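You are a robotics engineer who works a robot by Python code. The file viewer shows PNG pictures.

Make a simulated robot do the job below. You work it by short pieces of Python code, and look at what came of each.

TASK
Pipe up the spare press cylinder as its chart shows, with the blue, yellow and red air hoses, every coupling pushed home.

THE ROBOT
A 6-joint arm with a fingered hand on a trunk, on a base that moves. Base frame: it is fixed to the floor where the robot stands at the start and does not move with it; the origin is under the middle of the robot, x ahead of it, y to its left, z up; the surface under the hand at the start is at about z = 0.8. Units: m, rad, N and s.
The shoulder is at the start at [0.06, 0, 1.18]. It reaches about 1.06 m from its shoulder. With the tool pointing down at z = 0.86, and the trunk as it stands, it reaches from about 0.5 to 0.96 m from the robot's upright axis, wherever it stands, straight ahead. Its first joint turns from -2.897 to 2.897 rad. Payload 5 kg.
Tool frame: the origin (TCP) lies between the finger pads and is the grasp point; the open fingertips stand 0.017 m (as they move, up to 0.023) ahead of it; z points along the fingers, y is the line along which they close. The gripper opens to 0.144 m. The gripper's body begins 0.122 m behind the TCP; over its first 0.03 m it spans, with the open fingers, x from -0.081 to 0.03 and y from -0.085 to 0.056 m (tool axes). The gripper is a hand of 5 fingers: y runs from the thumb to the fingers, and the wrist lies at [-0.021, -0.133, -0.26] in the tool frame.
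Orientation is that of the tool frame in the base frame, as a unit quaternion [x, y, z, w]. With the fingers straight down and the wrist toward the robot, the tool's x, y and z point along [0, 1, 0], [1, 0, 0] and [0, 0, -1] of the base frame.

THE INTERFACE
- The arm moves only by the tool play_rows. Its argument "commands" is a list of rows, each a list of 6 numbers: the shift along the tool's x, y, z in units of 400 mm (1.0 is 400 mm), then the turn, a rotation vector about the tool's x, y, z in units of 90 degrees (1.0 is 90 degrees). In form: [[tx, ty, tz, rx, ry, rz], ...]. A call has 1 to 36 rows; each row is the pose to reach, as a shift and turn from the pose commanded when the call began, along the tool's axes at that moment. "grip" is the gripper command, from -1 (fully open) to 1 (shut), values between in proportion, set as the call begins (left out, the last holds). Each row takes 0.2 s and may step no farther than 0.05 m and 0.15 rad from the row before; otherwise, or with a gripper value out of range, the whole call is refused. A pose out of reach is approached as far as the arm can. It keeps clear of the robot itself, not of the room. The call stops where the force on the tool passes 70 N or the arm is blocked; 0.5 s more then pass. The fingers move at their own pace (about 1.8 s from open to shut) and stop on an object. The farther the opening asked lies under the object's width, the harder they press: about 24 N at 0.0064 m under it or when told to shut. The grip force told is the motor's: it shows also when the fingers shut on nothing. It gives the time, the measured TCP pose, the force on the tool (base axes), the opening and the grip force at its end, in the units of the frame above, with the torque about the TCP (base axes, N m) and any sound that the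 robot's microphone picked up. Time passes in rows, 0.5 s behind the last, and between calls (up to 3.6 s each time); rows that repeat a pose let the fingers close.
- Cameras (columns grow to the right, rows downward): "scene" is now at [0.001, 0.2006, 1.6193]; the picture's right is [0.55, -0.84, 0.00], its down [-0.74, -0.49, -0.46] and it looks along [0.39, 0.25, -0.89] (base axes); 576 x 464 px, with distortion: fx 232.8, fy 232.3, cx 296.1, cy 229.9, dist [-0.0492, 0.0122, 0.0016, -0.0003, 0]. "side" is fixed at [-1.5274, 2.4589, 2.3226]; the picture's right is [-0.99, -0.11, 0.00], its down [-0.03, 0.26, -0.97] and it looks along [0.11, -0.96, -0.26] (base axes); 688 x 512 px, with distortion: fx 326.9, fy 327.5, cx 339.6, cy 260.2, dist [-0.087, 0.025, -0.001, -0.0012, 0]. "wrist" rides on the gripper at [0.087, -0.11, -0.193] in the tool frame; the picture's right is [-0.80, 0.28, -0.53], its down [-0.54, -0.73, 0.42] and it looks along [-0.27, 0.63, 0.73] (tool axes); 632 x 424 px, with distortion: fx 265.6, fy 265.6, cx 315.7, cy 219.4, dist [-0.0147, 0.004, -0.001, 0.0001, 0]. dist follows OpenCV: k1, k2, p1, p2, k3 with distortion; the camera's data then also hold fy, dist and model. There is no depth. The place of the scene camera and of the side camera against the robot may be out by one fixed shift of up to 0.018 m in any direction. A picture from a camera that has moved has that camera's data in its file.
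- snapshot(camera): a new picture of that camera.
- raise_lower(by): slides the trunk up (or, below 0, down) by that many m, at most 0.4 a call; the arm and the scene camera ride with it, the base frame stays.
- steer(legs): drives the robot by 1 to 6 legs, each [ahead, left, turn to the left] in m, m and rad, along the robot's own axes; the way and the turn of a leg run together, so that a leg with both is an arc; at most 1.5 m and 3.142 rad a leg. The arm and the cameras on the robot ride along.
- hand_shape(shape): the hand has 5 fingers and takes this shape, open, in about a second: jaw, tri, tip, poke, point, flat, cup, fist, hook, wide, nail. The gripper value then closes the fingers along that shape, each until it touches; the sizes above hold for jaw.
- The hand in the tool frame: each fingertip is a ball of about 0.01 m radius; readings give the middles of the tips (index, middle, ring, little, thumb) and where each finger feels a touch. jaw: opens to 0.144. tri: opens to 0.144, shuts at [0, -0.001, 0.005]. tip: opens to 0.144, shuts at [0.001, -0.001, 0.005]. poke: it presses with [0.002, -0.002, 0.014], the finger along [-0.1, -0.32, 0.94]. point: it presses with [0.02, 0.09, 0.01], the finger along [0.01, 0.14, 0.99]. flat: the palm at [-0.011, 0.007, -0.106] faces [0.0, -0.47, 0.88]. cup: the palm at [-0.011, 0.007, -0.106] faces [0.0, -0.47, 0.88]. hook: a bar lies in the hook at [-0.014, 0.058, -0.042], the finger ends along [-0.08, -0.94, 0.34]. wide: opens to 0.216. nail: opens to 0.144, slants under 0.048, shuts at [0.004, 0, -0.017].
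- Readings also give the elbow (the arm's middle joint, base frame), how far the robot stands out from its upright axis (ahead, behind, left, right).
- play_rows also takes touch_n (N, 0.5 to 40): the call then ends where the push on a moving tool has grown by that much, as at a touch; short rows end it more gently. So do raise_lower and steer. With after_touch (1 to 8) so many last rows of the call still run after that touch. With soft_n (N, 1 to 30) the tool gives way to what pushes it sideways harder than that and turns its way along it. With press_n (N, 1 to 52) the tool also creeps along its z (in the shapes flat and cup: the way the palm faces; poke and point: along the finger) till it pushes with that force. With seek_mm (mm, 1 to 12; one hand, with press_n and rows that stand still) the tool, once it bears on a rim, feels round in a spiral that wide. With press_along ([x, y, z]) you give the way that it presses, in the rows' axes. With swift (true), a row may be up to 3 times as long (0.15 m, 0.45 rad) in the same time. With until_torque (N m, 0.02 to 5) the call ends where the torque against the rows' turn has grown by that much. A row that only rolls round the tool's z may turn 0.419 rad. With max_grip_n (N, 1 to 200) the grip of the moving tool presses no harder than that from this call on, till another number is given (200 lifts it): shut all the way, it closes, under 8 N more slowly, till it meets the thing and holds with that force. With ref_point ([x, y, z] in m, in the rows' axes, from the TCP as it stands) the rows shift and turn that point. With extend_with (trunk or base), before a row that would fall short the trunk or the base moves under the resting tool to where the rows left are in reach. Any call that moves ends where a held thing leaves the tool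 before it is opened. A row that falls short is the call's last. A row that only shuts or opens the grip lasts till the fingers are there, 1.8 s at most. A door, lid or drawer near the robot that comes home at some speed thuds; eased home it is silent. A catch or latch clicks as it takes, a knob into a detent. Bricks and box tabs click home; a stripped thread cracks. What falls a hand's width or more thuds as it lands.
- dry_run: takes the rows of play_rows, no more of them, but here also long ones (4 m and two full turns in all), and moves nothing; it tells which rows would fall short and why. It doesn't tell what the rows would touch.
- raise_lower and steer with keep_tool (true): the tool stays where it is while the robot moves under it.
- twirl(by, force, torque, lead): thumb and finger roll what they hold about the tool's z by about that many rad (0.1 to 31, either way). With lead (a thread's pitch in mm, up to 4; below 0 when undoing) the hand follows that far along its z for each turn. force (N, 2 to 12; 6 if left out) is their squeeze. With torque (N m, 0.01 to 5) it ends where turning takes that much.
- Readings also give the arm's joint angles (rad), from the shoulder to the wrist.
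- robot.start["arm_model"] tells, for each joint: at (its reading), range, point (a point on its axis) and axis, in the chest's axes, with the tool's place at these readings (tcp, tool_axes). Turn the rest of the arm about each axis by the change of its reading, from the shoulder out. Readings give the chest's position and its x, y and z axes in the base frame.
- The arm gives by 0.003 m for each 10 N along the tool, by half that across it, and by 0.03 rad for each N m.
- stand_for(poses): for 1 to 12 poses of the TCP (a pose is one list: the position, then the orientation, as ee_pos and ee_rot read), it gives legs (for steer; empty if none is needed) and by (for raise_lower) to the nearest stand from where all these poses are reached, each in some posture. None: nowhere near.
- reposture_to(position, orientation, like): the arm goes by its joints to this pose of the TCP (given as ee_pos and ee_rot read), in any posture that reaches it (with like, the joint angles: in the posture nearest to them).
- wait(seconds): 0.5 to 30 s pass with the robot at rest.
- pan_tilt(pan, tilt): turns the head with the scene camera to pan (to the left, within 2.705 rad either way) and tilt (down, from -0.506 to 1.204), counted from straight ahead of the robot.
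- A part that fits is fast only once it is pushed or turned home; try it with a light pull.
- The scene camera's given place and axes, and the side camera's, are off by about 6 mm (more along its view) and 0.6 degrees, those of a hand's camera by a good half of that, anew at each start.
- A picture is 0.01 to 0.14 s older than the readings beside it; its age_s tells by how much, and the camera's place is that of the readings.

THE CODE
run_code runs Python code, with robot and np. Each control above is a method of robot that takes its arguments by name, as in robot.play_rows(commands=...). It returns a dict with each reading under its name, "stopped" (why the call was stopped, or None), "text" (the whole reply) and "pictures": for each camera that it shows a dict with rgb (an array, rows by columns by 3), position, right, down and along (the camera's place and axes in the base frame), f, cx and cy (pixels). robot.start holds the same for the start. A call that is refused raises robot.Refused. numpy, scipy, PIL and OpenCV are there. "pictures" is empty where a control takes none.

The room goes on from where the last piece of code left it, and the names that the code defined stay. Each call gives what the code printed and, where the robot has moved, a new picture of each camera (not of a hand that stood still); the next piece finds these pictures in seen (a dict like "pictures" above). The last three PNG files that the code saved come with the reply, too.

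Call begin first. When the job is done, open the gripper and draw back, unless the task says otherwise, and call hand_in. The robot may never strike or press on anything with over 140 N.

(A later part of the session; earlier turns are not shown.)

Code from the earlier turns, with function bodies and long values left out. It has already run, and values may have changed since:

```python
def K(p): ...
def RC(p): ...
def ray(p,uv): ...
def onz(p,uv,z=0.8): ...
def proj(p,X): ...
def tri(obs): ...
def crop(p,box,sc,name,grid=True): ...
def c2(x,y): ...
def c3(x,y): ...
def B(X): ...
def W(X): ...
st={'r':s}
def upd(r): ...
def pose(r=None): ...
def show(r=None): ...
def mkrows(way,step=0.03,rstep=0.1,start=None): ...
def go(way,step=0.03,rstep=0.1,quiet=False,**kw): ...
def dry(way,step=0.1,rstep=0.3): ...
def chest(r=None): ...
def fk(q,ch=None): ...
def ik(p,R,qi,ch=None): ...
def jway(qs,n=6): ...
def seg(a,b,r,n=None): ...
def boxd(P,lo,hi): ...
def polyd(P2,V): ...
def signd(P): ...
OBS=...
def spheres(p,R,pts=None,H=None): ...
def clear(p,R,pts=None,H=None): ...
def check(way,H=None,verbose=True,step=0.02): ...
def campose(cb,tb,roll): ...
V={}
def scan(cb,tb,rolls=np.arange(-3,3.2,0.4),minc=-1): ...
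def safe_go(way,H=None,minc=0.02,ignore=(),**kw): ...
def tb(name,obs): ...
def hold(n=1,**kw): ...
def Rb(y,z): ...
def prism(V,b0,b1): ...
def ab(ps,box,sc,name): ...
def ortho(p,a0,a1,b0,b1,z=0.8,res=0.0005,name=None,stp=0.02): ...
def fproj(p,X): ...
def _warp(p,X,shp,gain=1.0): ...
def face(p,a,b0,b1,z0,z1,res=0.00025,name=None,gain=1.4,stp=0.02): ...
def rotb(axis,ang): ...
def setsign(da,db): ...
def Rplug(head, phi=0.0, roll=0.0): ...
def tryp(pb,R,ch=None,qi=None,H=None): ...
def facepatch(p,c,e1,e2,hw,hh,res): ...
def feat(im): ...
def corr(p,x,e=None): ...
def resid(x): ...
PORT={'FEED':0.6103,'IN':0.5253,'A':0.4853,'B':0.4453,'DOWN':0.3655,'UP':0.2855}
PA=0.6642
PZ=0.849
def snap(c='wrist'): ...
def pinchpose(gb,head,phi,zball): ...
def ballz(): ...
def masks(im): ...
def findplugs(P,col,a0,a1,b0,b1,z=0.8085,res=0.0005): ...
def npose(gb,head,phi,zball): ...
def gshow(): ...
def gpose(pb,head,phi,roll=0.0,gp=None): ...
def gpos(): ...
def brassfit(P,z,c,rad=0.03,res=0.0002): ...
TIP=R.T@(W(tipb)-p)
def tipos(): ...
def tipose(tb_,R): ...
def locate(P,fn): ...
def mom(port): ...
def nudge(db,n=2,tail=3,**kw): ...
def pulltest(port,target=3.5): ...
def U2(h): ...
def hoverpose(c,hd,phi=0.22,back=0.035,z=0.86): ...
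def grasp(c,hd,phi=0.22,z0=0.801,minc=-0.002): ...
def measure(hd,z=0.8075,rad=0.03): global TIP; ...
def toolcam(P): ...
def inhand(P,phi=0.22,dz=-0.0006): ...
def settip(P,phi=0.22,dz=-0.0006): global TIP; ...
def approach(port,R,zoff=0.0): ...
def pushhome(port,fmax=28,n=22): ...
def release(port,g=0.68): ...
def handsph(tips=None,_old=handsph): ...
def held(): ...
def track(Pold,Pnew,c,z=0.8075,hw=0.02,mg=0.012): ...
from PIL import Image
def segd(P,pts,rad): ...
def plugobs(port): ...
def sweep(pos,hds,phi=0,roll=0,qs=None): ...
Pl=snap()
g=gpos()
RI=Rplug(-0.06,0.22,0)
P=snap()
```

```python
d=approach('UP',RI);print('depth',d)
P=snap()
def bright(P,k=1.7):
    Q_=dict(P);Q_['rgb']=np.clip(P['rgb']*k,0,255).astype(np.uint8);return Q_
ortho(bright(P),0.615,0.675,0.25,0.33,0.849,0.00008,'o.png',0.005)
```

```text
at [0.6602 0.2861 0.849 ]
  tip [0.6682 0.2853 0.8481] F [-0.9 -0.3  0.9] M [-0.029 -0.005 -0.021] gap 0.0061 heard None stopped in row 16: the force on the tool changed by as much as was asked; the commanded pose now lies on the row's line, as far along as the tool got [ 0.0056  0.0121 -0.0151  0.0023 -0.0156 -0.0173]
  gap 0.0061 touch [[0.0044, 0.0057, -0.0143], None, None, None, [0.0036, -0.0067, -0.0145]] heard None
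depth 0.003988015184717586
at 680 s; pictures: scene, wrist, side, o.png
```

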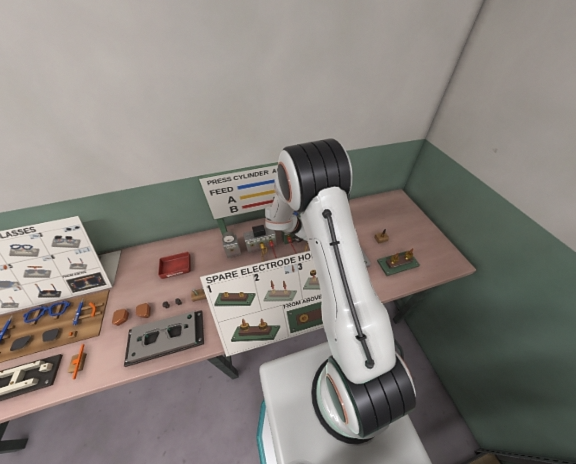

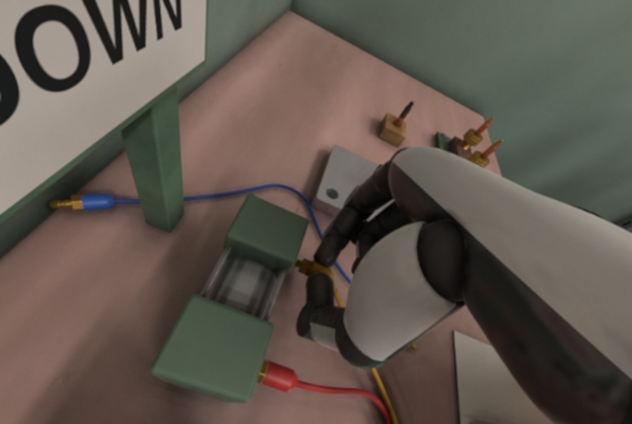

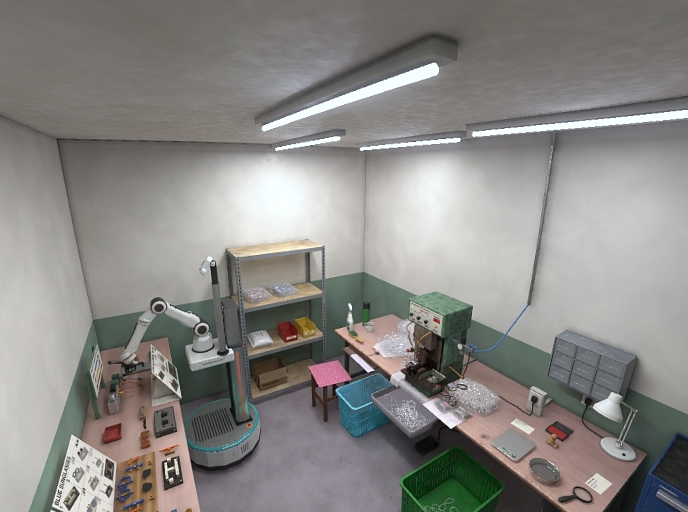

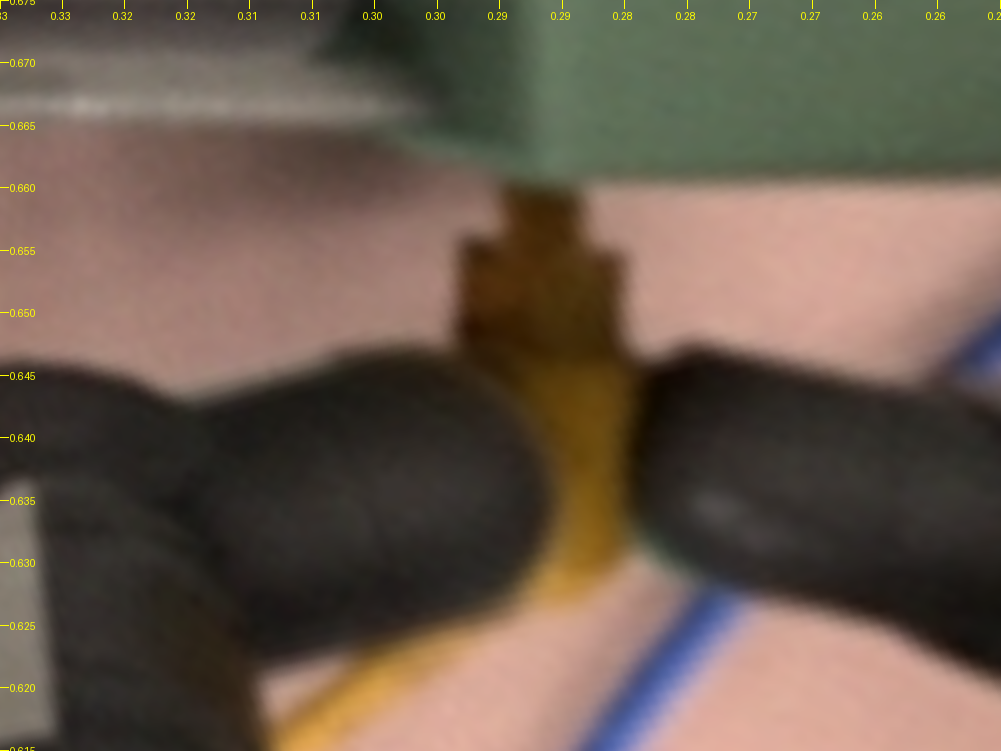

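```python
nudge([0.002,0,0.0005]);mom('UP')
hold(5,grip=1,max_grip_n=20);gshow()
h=pushhome('UP');print('heard',h);gshow()
if h:
    P=pulltest('UP')
else: P=snap()
ortho(bright(P),0.615,0.675,0.25,0.33,0.849,0.00008,'o.png',0.005)
```

```text
tip [0.6696 0.2835 0.8485] F [-3.7 -0.4  0.1] M [ 0.037 -0.002 -0.05 ] gap 0.0065 heard None None [ 0.0056  0.0121 -0.0151  0.0026 -0.0149 -0.0179]
  gap 0.0051 touch [[0.0036, 0.0059, -0.0137], None, None, None, [0.0031, -0.0058, -0.0156]] heard None
  tip [0.67   0.2837 0.8487] F [-4.  -0.2  0.4] M [0.    0.041 0.003] gap 0.0051 heard None None [ 0.0056  0.0121 -0.0151  0.0034 -0.0139 -0.0174]
  tip [0.6705 0.2849 0.8489] F [-7.2 -0.1  0.5] M [ 0.007 -0.019 -0.009] gap 0.005 heard None None [ 0.0048  0.0116 -0.0155  0.0017 -0.0146 -0.0173]
  tip [0.672  0.2841 0.8494] F [-7.5 -0.5  0.7] M [-0.004  0.028  0.015] gap 0.005 heard None None [ 0.0048  0.0116 -0.0155  0.0017 -0.0146 -0.0173]
  tip [0.6724 0.2843 0.8496] F [-7.5 -0.6  1.1] M [-0.024  0.014 -0.032] gap 0.005 heard None None [ 0.0048  0.0116 -0.0155  0.0017 -0.0146 -0.0173]
  tip [0.6727 0.2842 0.8497] F [-9.8 -1.1  1.5] M [-0.012  0.013 -0.027] gap 0.0051 heard None None [ 0.0041  0.0124 -0.016   0.0017 -0.0146 -0.0173]
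  tip [0.6745 0.2856 0.8511] F [-13.6  -1.5   2.7] M [-0.018 -0.014 -0.038] gap 0.0052 heard None None [ 0.0041  0.0124 -0.016   0.0017 -0.0146 -0.0173]
  tip [0.6737 0.2854 0.8498] F [-16.3  -1.8   2.5] M [ 0.006  0.075 -0.045] gap 0.0052 heard None None [ 0.0057  0.0118 -0.016   0.0017 -0.0146 -0.0173]
  tip [0.6739 0.2854 0.8498] F [-16.1  -2.2   3.3] M [ 0.011  0.058 -0.015] gap 0.0052 heard None None [ 0.0057  0.0118 -0.016   0.0017 -0.0146 -0.0173]
  tip [0.6765 0.2846 0.8508] F [-14.9  -0.9   1.7] M [ 0.004  0.029 -0.01 ] gap 0.0052 heard None None [ 0.0057  0.0118 -0.016   0.0017 -0.0146 -0.0173]
  tip [0.6766 0.2846 0.8509] F [-14.8   0.3   0.9] M [ 0.003  0.02  -0.036] gap 0.0059 heard None None [ 0.0057  0.0118 -0.016   0.0017 -0.0146 -0.0173]
  tip [0.6759 0.2861 0.8511] F [-15.7  -1.5   0.8] M [ 0.017 -0.013  0.007] gap 0.0057 heard None None [ 0.0057  0.0118 -0.016   0.0017 -0.0146 -0.0173]
  tip [0.6796 0.286  0.8502] F [-12.8  -2.4   1.3] M [0.005 0.022 0.008] gap 0.0058 heard snap None [ 0.0057  0.0118 -0.016   0.0029 -0.0141 -0.0182]
heard snap
  gap 0.0058 touch [[0.0038, 0.0058, -0.0138], None, None, None, [0.0018, -0.0062, -0.015]] heard snap
  tip [0.6796 0.286  0.8502] F [-12.8  -2.4   1.3] M [0.005 0.022 0.008] gap 0.0058 heard snap None [ 0.0057  0.0118 -0.016   0.0029 -0.0141 -0.0182]
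  tip [0.6791 0.2861 0.8506] F [-7.8 -1.4  0.7] M [0.003 0.056 0.014] gap 0.0057 heard None None [ 0.0057  0.0118 -0.016   0.0029 -0.0141 -0.0182]
  tip [0.6789 0.2869 0.8512] F [-4.2 -1.  -1.7] M [-0.016 -0.058  0.02 ] gap 0.0057 heard None None [ 0.0057  0.0118 -0.016   0.0029 -0.0141 -0.0182]
  tip [0.6782 0.2878 0.8519] F [ 3.2 -1.4 -1.8] M [-0.006  0.007  0.066] gap 0.005 heard None None [ 0.0057  0.0118 -0.016   0.0036 -0.0138 -0.0181]
  tip [0.6785 0.2876 0.8518] F [ 2.   0.3 -0.1] M [ 0.018  0.027 -0.008] gap 0.005 heard None None [ 0.0057  0.0118 -0.016   0.0047 -0.0148 -0.019 ]
at 699 s; pictures: scene, wrist, side, o.png
```

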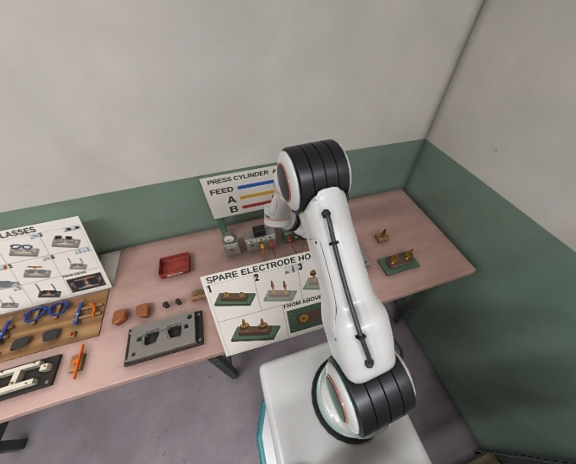

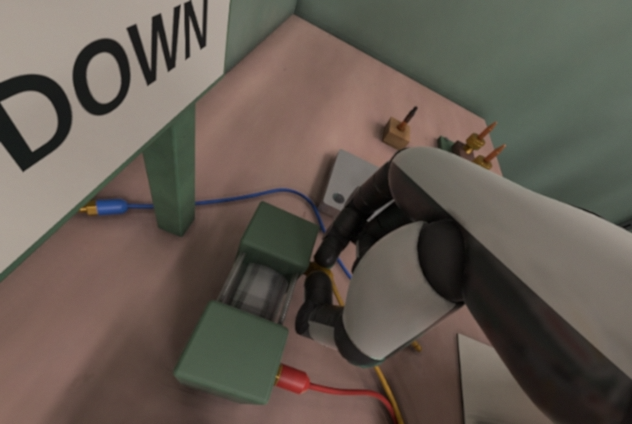

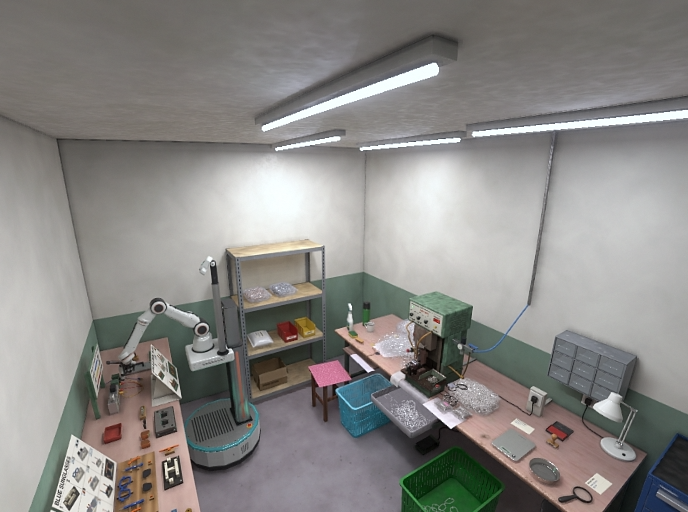

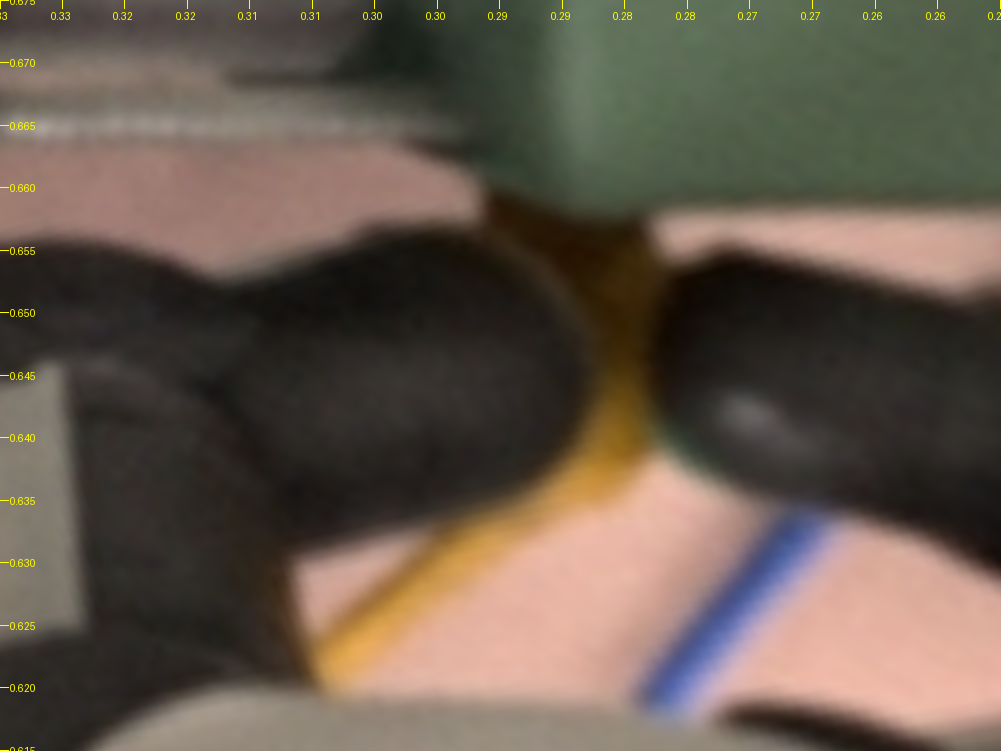

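```python
P=release('UP',0.68);gshow();OBS['pUP']=plugobs('UP')
r=safe_go([gpose([0.575,0.26,0.94],-0.2,0.1),gpose([0.535,0.27,1.02],-0.3,0.0)],step=0.015,minc=0.01)
P=snap();Image.fromarray(P['rgb']).resize((1264,848),Image.LANCZOS).save('w.png')
ortho(P,0.46,0.70,0.15,0.45,0.8078,0.0003,'o.png',0.01);V['b1']=P
print(findplugs(P,'blue',0.45,0.66,0.15,0.45))
```

```text
gap 0.0244 touch None heard None
stop: None | t 704.4 | bench pos [0.6063 0.2837 0.8869] | F [-0.8 -0.  -0.4] T [ 0.01  0.   -0.01] | gap 0.0244 0.0
   axes(bench) x [ 0.975 -0.056  0.216] y [-0.058 -0.998  0.002] z [ 0.215 -0.015 -0.976] q [-0.059, 0.557, 0.0, 1.998, -1.302, 0.92, 2.377]
  gap 0.0244 touch None heard None
min clear {'sign': 0.03, 'chart': 0.066, 'bench': 0.102, 'ribR': 0.076, 'foot': 0.134, 'units': 0.058, 'knob': 0.134, 'plate': 0.107, 'handle': 0.094, 'pB': 0.12, 'pDOWN': 0.066, 'pUP': 0.058} ikerr 0.0 q end [-0.03  0.33  0.    1.94 -1.07  1.42  1.85]
stop: None | t 707.0 | bench pos [0.5293 0.2718 1.0075] | F [1.1 0.6 0.6] T [ 0.03  0.04 -0.03] | gap 0.0244 0.0
   axes(bench) x [ 0.956 -0.294  0.002] y [-0.294 -0.956  0.002] z [ 0.001 -0.003 -1.   ] q [-0.024, 0.326, 0.0, 1.939, -1.066, 1.419, 1.843]
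[(array([0.5413, 0.2836]), 2.510194077553809, 272)]
at 707 s; pictures: scene, wrist, side, w.png, o.png
```

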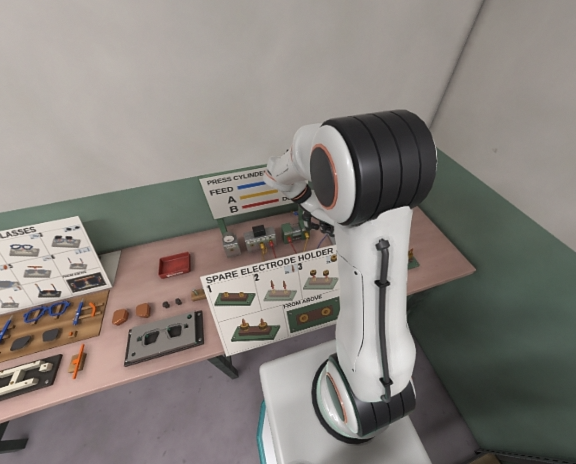

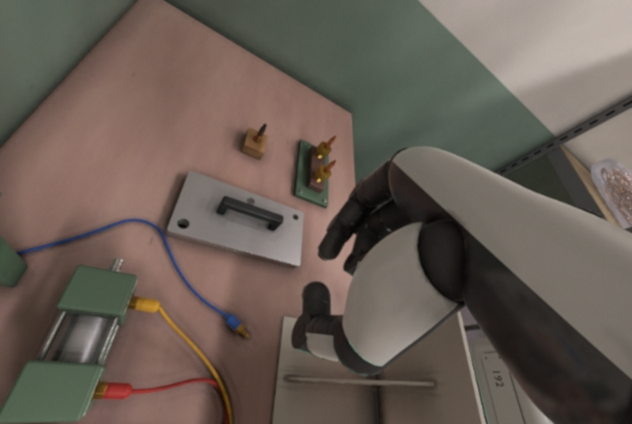

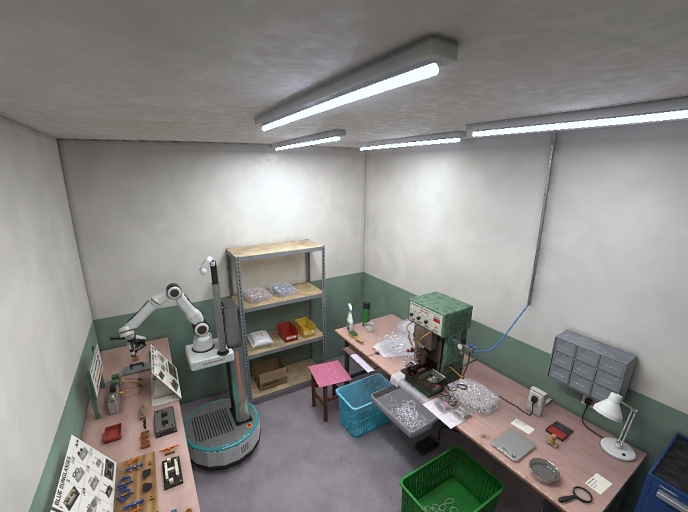

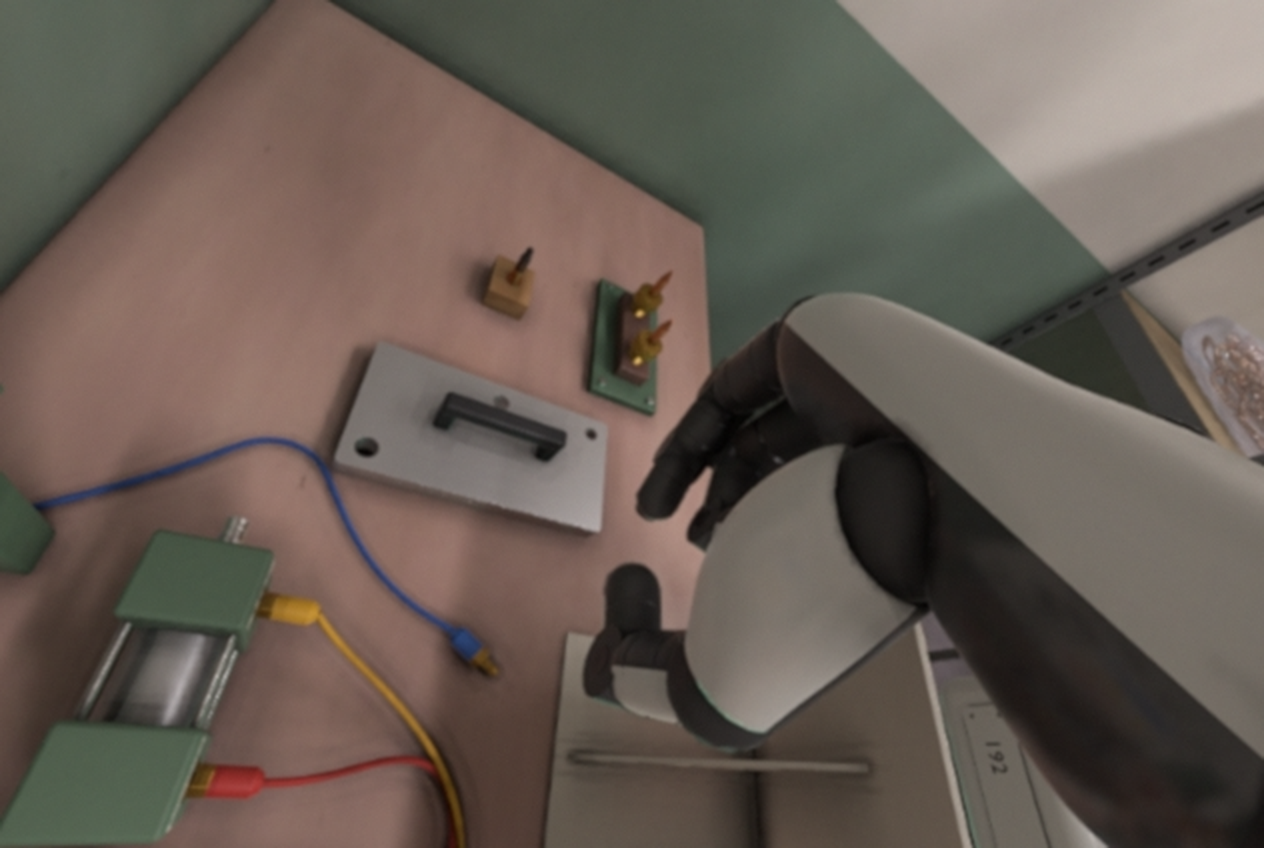

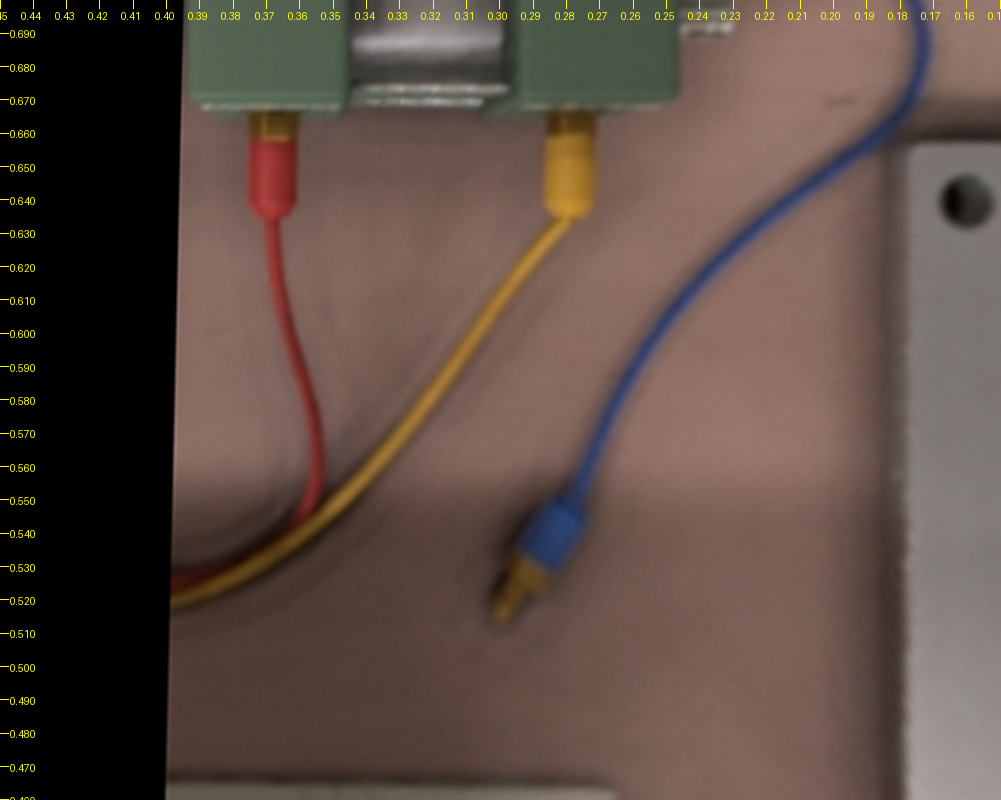

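```python
QB=np.array([0.48,0.75,0,1.95,0.95,0.82,-2.64])
cB=np.array([0.538,0.2855])
for ph in (0,0.1,0.16,0.22,0.3):
    for hd in (2.5,2.6):
        for z in (0.809,0.86):
            p_,R_=gpose([cB[0],cB[1],z],hd,ph);q_,e_=ik(p_,R_,QB);c_=clear(p_,R_,fk(q_)[2]);print(ph,hd,z,q_.round(2),round(e_,4),{k:round(v,3) for k,v in c_.items() if v<0.04 and k!='bench'})
```

```text
0 2.5 0.809 [ 0.5   0.75  0.    1.96  0.95  0.82 -2.66] 0.0 {'sign': -0.008, 'foot': 0.033, 'units': 0.037, 'pUP': 0.022}
0 2.5 0.86 [ 0.5   0.62  0.    2.    0.85  0.86 -2.55] 0.0 {'sign': -0.017}
0 2.6 0.809 [ 0.49  0.77  0.    1.92  0.85  0.87 -2.67] 0.0 {'sign': 0.004, 'foot': 0.037, 'units': 0.036, 'pUP': 0.018}
0 2.6 0.86 [ 0.49  0.64  0.    1.95  0.75  0.93 -2.58] 0.0 {'sign': -0.004}
0.1 2.5 0.809 [ 0.5   0.79  0.    1.88  0.8   0.91 -2.51] 0.0 {'sign': 0.006, 'foot': 0.033, 'units': 0.029, 'pUP': 0.017}
0.1 2.5 0.86 [ 0.5   0.67  0.    1.91  0.72  0.96 -2.43] 0.0 {'sign': -0.006}
0.1 2.6 0.809 [ 0.5   0.81  0.    1.83  0.7   0.97 -2.53] 0.0 {'sign': 0.018, 'foot': 0.038, 'units': 0.028, 'plate': 0.04, 'pUP': 0.013}
0.1 2.6 0.86 [ 0.5   0.7   0.    1.86  0.63  1.03 -2.46] 0.0 {'sign': 0.006, 'pUP': 0.038}
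0.16 2.5 0.809 [ 0.51  0.82  0.    1.82  0.72  0.97 -2.44] 0.0 {'sign': 0.015, 'foot': 0.034, 'units': 0.025, 'pUP': 0.015}
0.16 2.5 0.86 [ 0.51  0.7   0.    1.86  0.65  1.03 -2.37] 0.0 {'sign': 0.002, 'pUP': 0.038}
0.16 2.6 0.809 [ 0.5   0.84  0.    1.77  0.63  1.03 -2.46] 0.0 {'sign': 0.026, 'foot': 0.039, 'units': 0.023, 'plate': 0.039, 'pUP': 0.01}
0.16 2.6 0.86 [ 0.5   0.73  0.    1.81  0.56  1.09 -2.41] 0.0 {'sign': 0.013, 'pUP': 0.034}
0.22 2.5 0.809 [ 0.51  0.85  0.    1.77  0.65  1.04 -2.38] 0.0 {'sign': 0.025, 'foot': 0.034, 'units': 0.021, 'plate': 0.039, 'pUP': 0.012}
0.22 2.5 0.86 [ 0.51  0.74  0.    1.81  0.59  1.09 -2.32] 0.0 {'sign': 0.01, 'pUP': 0.035}
0.22 2.6 0.809 [ 0.5   0.88  0.    1.72  0.56  1.1  -2.41] 0.0 {'sign': 0.036, 'foot': 0.039, 'units': 0.019, 'plate': 0.037, 'pUP': 0.007}
0.22 2.6 0.86 [ 0.5   0.76  0.    1.76  0.5   1.16 -2.36] 0.0 {'sign': 0.021, 'units': 0.04, 'pUP': 0.031}
0.3 2.5 0.809 [ 0.52  0.9   0.    1.7   0.56  1.13 -2.31] 0.0 {'sign': 0.038, 'foot': 0.035, 'units': 0.016, 'plate': 0.036, 'pUP': 0.008}
0.3 2.5 0.86 [ 0.52  0.79  0.    1.74  0.51  1.18 -2.27] 0.0 {'sign': 0.023, 'units': 0.035, 'pUP': 0.032}
0.3 2.6 0.809 [ 0.5   0.92  0.    1.64  0.48  1.19 -2.34] 0.0 {'foot': 0.04, 'units': 0.014, 'plate': 0.035, 'pUP': 0.002}
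0.3 2.6 0.86 [ 0.5   0.81  0.    1.68  0.43  1.25 -2.31] 0.0 {'sign': 0.034, 'units': 0.033, 'pUP': 0.027}
at 707 s; pictures: none, as the robot has not moved
```

```python
r=safe_go([gpose([0.56,0.23,1.12],-0.1,0),gpose([0.57,0.20,1.19],0.5,0),gpose([0.57,0.19,1.19],1.3,0),gpose([0.57,0.19,1.19],2.0,0.05),gpose([0.57,0.19,1.17],2.55,0.16)],step=0.02,rstep=0.1,minc=0.02)
if r: r=safe_go([gpose([0.565,0.20,1.0],2.55,0.16),gpose([0.56,0.24,0.915],2.55,0.16),gpose([0.555,0.268,0.875],2.55,0.16)],step=0.015,minc=0.012)
P=snap();Image.fromarray(P['rgb']).resize((1264,848),Image.LANCZOS).save('w.png')
ortho(P,0.49,0.62,0.22,0.36,0.8078,0.00015,'o.png',0.01);V['b2']=P
print(findplugs(P,'blue',0.45,0.66,0.15,0.45))
```

```text
min clear {'sign': 0.037, 'chart': 0.091, 'ribR': 0.091} ikerr 0.0 q end [ 0.62  0.46  0.    1.37  0.07  1.81 -2.22]
stop: None | t 714.3 | bench pos [0.5734 0.1882 1.1547] | F [ 0.   0.4 -0.3] T [-0.04  0.02  0.  ] | gap 0.0244 0.1
   axes(bench) x [-0.819  0.55   0.165] y [0.558 0.83  0.003] z [-0.135  0.095 -0.986] q [0.62, 0.478, 0.0, 1.349, 0.07, 1.829, -2.224]
min clear {'sign': 0.028, 'chart': 0.094, 'legR': 0.109, 'bench': 0.066, 'ribR': 0.11, 'foot': 0.092, 'units': 0.035, 'knob': 0.145, 'plate': 0.062, 'handle': 0.067, 'pB': 0.122, 'pDOWN': 0.063, 'pUP': 0.042} ikerr 0.0 q end [ 0.52  0.72  0.    1.76  0.54  1.12 -2.35]
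stop: None | t 719.4 | bench pos [0.557  0.2668 0.86  ] | F [ 0.7 -0.7  0.3] T [ 0.01 -0.01 -0.03] | gap 0.0244 0.1
   axes(bench) x [-0.821  0.55   0.156] y [0.556 0.831 0.001] z [-0.129  0.088 -0.988] q [0.518, 0.733, 0.0, 1.751, 0.538, 1.121, -2.353]
[(array([0.541 , 0.2811]), 2.5430389209418682, 266)]
at 719 s; pictures: scene, wrist, side, w.png, o.png
```

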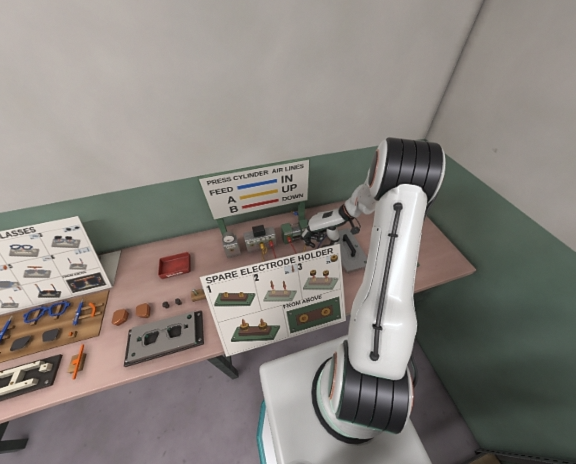

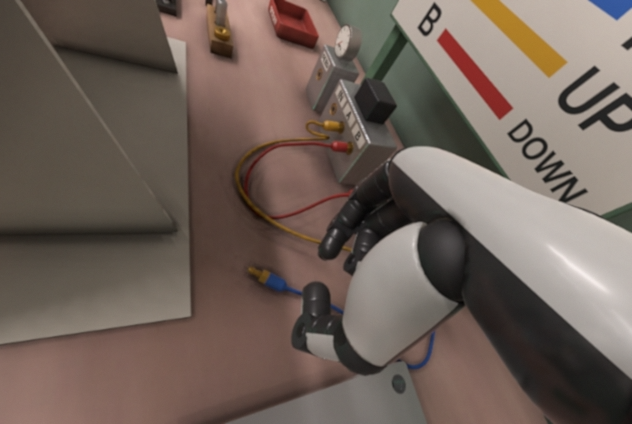

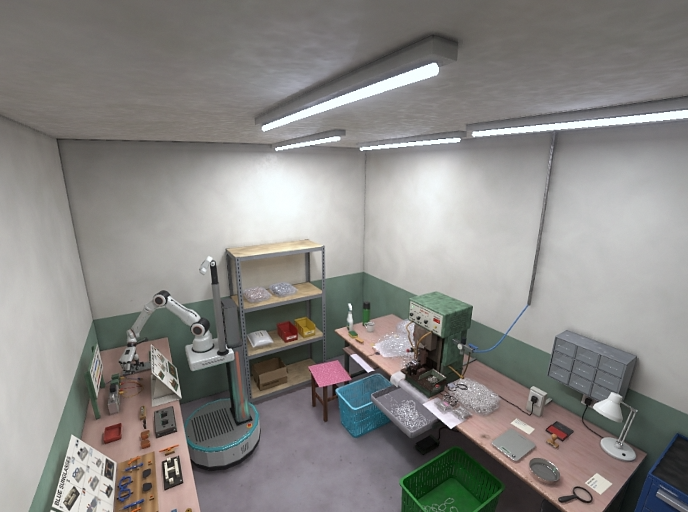

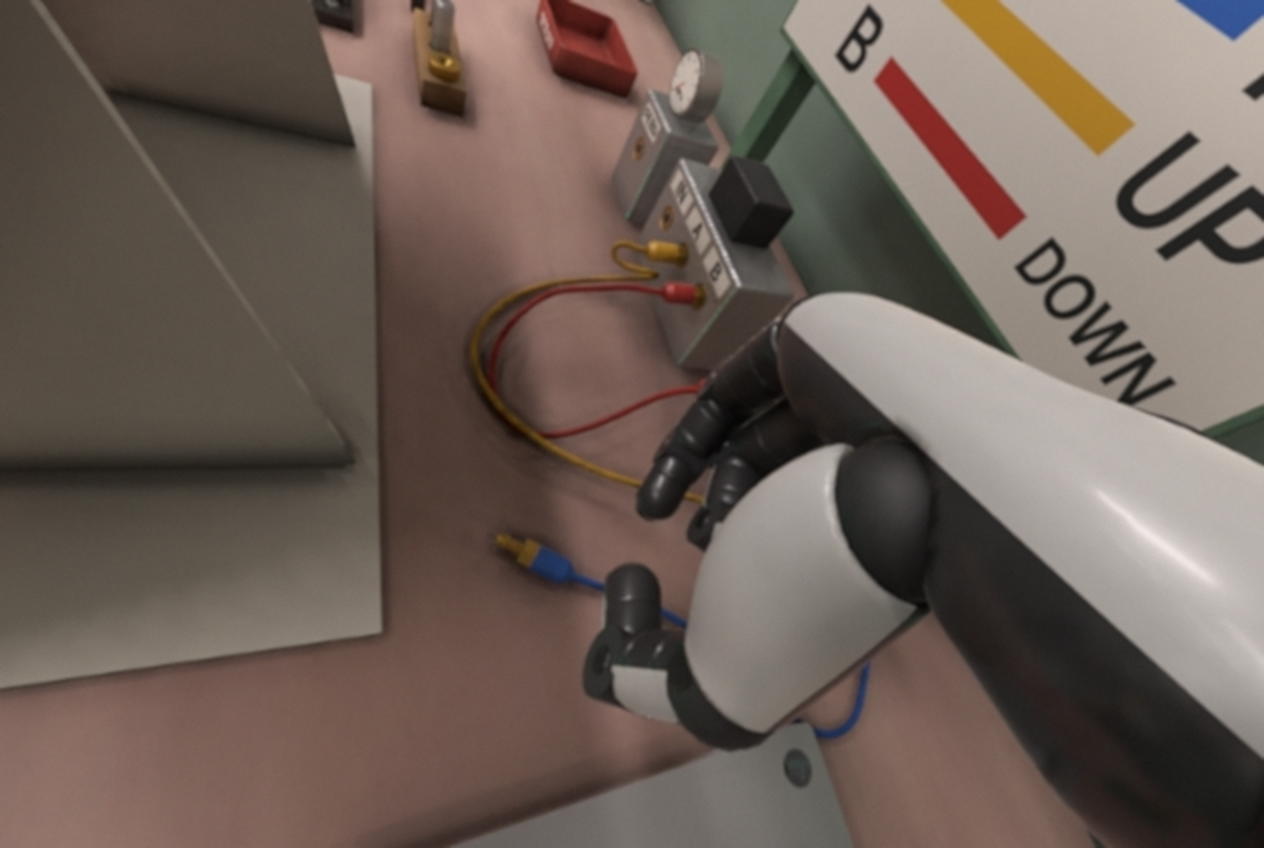

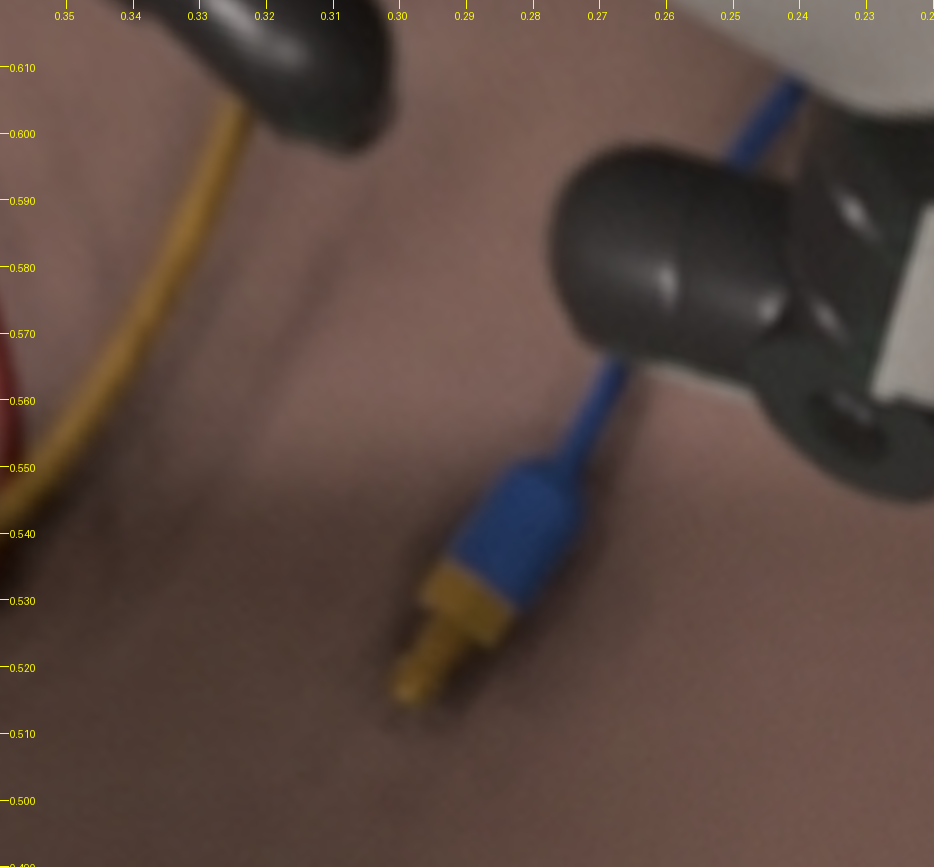

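```python
tipB=np.array([0.5142,0.3002]);hdB=2.543
cB=tipB-0.028*U2(hdB);print(cB)
ok=grasp(cB,hdB,0.16);print(ok)
P=snap();Image.fromarray(inhand(P,0.16)[1]).save('o.png')
Image.fromarray(np.clip(P['rgb']*1.4,0,255).astype(np.uint8)).crop((220,190,420,370)).resize((1100,990),Image.BICUBIC).save('w.png')
```

```text
[0.5373 0.2844]
min clear {'sign': 0.012, 'chart': 0.103, 'legR': 0.117, 'bench': 0.027, 'ribR': 0.087, 'foot': 0.048, 'units': 0.033, 'knob': 0.142, 'plate': 0.047, 'handle': 0.072, 'pB': 0.105, 'pDOWN': 0.05, 'pA': 0.14, 'pUP': 0.025} ikerr 0.0 q end [ 0.51  0.76  0.    1.83  0.64  1.03 -2.42]
stop: None | t 720.6 | bench pos [0.5414 0.2843 0.8203] | F [0.2 1.2 0.2] T [ 0.02  0.02 -0.02] | gap 0.0244 0.1
   axes(bench) x [-0.817  0.554  0.162] y [ 0.561  0.828 -0.001] z [-0.134  0.09  -0.987] q [0.506, 0.775, 0.0, 1.813, 0.637, 1.03, -2.414]
min clear {'sign': 0.017, 'chart': 0.119, 'legR': 0.127, 'bench': 0.0, 'ribR': 0.087, 'foot': 0.036, 'units': 0.025, 'knob': 0.144, 'plate': 0.038, 'handle': 0.067, 'pB': 0.103, 'pDOWN': 0.047, 'pA': 0.139, 'pUP': 0.013} ikerr 0.0 q end [ 0.51  0.82  0.    1.81  0.68  1.   -2.45]
 pre [0.5385 0.2844 0.8138] None
 down [0.5385 0.2848 0.8056] None [0.8233 0.2495 1.    ]
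 shut [0.5391 0.2841 0.8069] [-0.3233 -0.2559  1.6   ]
  gap 0.0098 touch [[0.004, 0.0083, -0.0131], None, None, None, [0.0031, -0.0062, -0.0153]] heard None
True
 tip ahead 0.0293 side 0.0036 width 0.0076 TIP [ 0.0328 -0.0046 -0.0087]
at 728 s; pictures: scene, wrist, side, o.png, w.png
```

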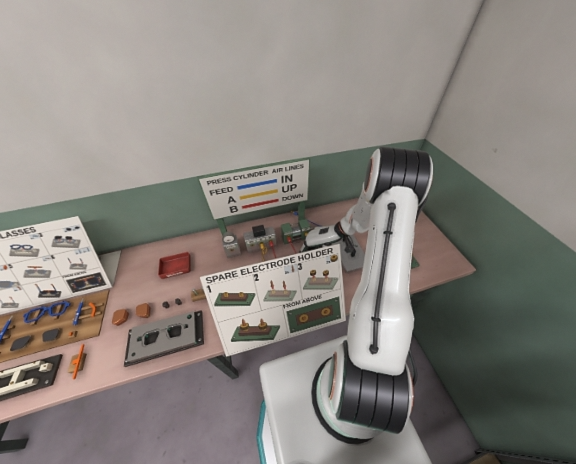

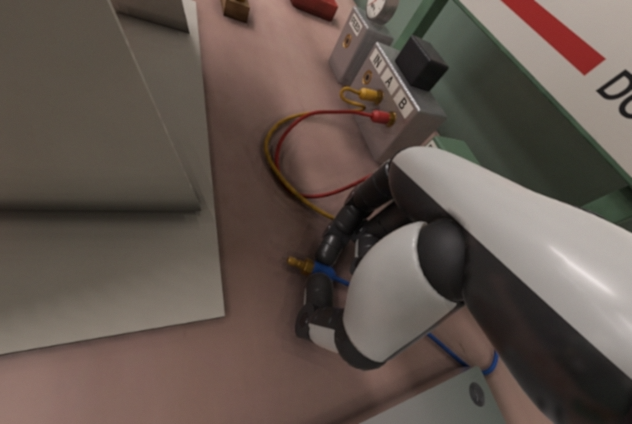

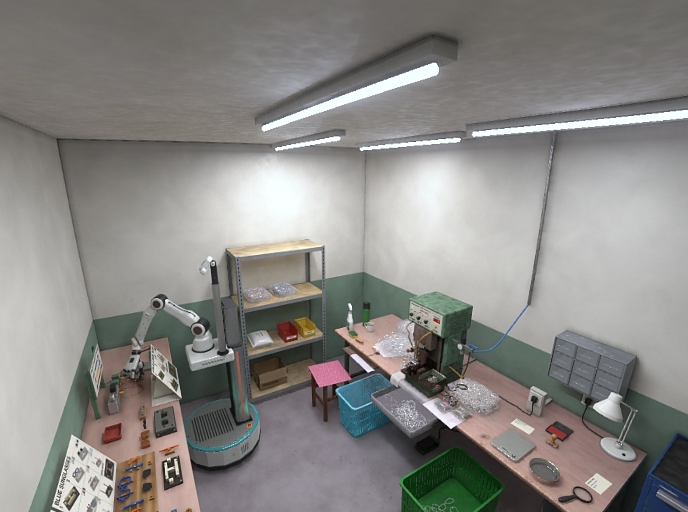

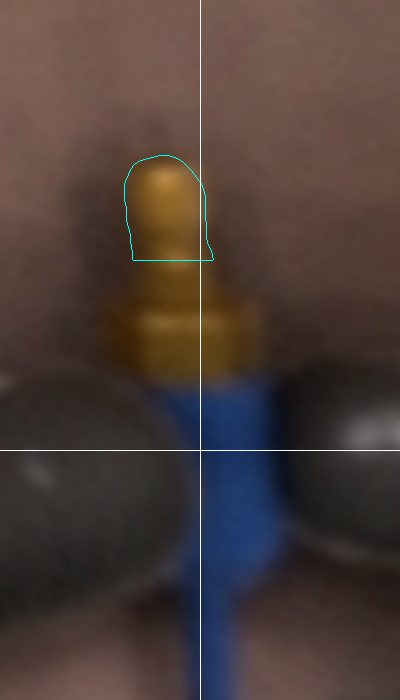

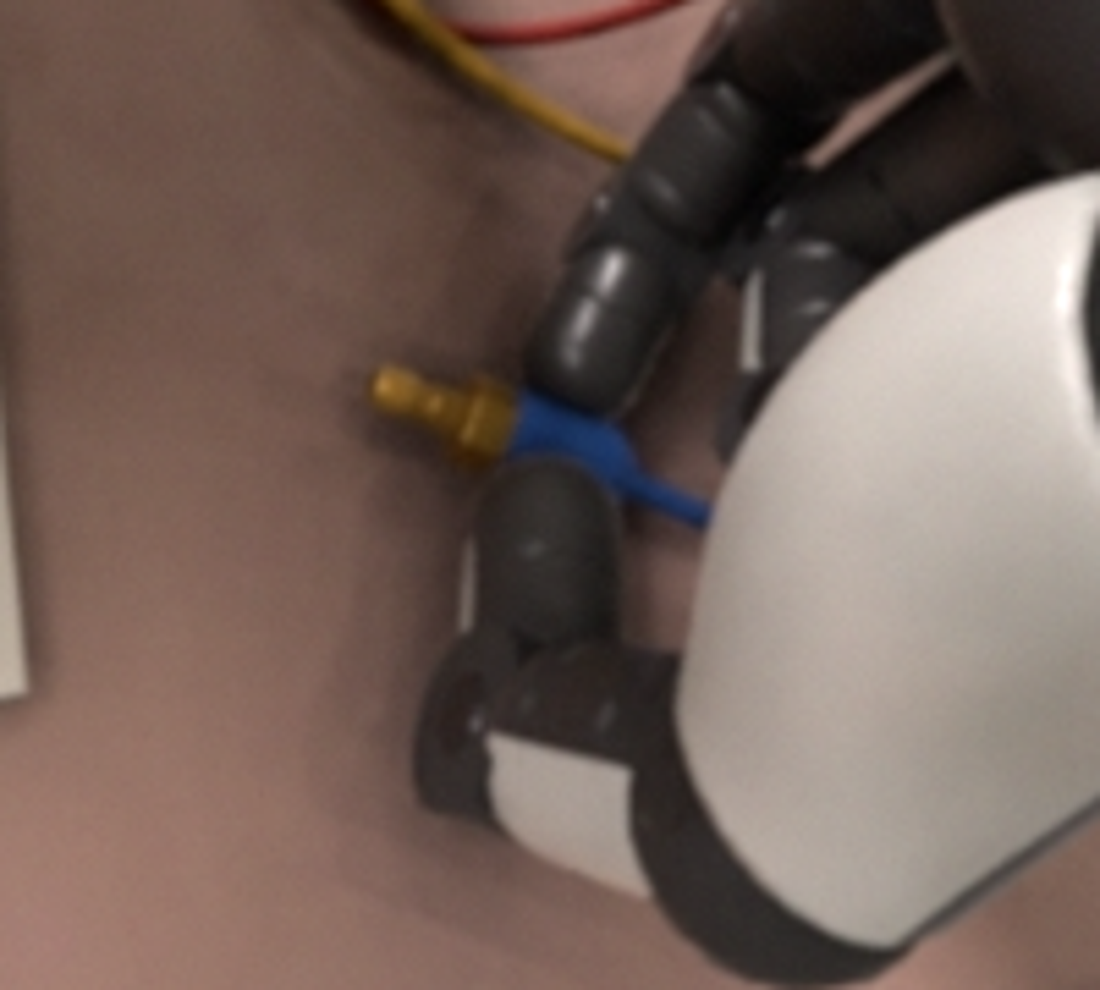

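```python
hold(3,grip=1,max_grip_n=8);gshow();hold(3,grip=1,max_grip_n=12);gshow()
g=gpos()
r=go([gpose([g[0],g[1],0.83],hdB,0.16)],step=0.004,quiet=True);gshow()
if held():
    r=safe_go([gpose([0.555,0.265,0.875],hdB,0.16),gpose([0.56,0.22,0.93],hdB,0.16),gpose([0.57,0.17,1.0],hdB,0.16)],step=0.008,minc=0.008,touch_n=6);gshow()
P=snap();Image.fromarray(inhand(P,0.16)[1]).save('o.png')
S=snap('scene');Image.fromarray(S['rgb']).crop((260,170,400,290)).resize((1120,960),Image.LANCZOS).save('s.png')
```

```text
gap 0.0087 touch [[0.0032, 0.0086, -0.0134], None, None, None, [0.0023, -0.0077, -0.0156]] heard None
  gap 0.0086 touch [[0.0039, 0.007, -0.0146], None, None, None, [0.0033, -0.0067, -0.0164]] heard None
  gap 0.008 touch [[0.0051, 0.0059, -0.0156], None, None, None, [0.0049, -0.0065, -0.0166]] heard None
min clear {'sign': 0.018, 'chart': 0.096, 'legR': 0.11, 'bench': 0.036, 'ribR': 0.095, 'foot': 0.061, 'units': 0.033, 'knob': 0.15, 'plate': 0.052, 'handle': 0.068, 'pB': 0.115, 'pDOWN': 0.055, 'pUP': 0.036} ikerr 0.0 q end [ 0.65  0.65  0.    1.5   0.24  1.49 -2.3 ]
stop: None | t 740.3 | bench pos [0.5717 0.1698 0.9858] | F [-0.1  0.2 -0.1] T [ 0.04 -0.02  0.02] | gap 0.008 12.2
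   axes(bench) x [-0.815  0.556  0.162] y [ 0.563  0.827 -0.003] z [-0.135  0.088 -0.987] q [0.646, 0.663, 0.0, 1.489, 0.239, 1.497, -2.295]
  gap 0.008 touch [[0.003, 0.0063, -0.015], None, None, None, [0.0032, -0.0067, -0.0156]] heard None
 tip ahead 0.0284 side 0.0036 width 0.0065 TIP [ 0.0319 -0.0046 -0.0089]
at 740 s; pictures: scene, wrist, side, o.png, s.png
```

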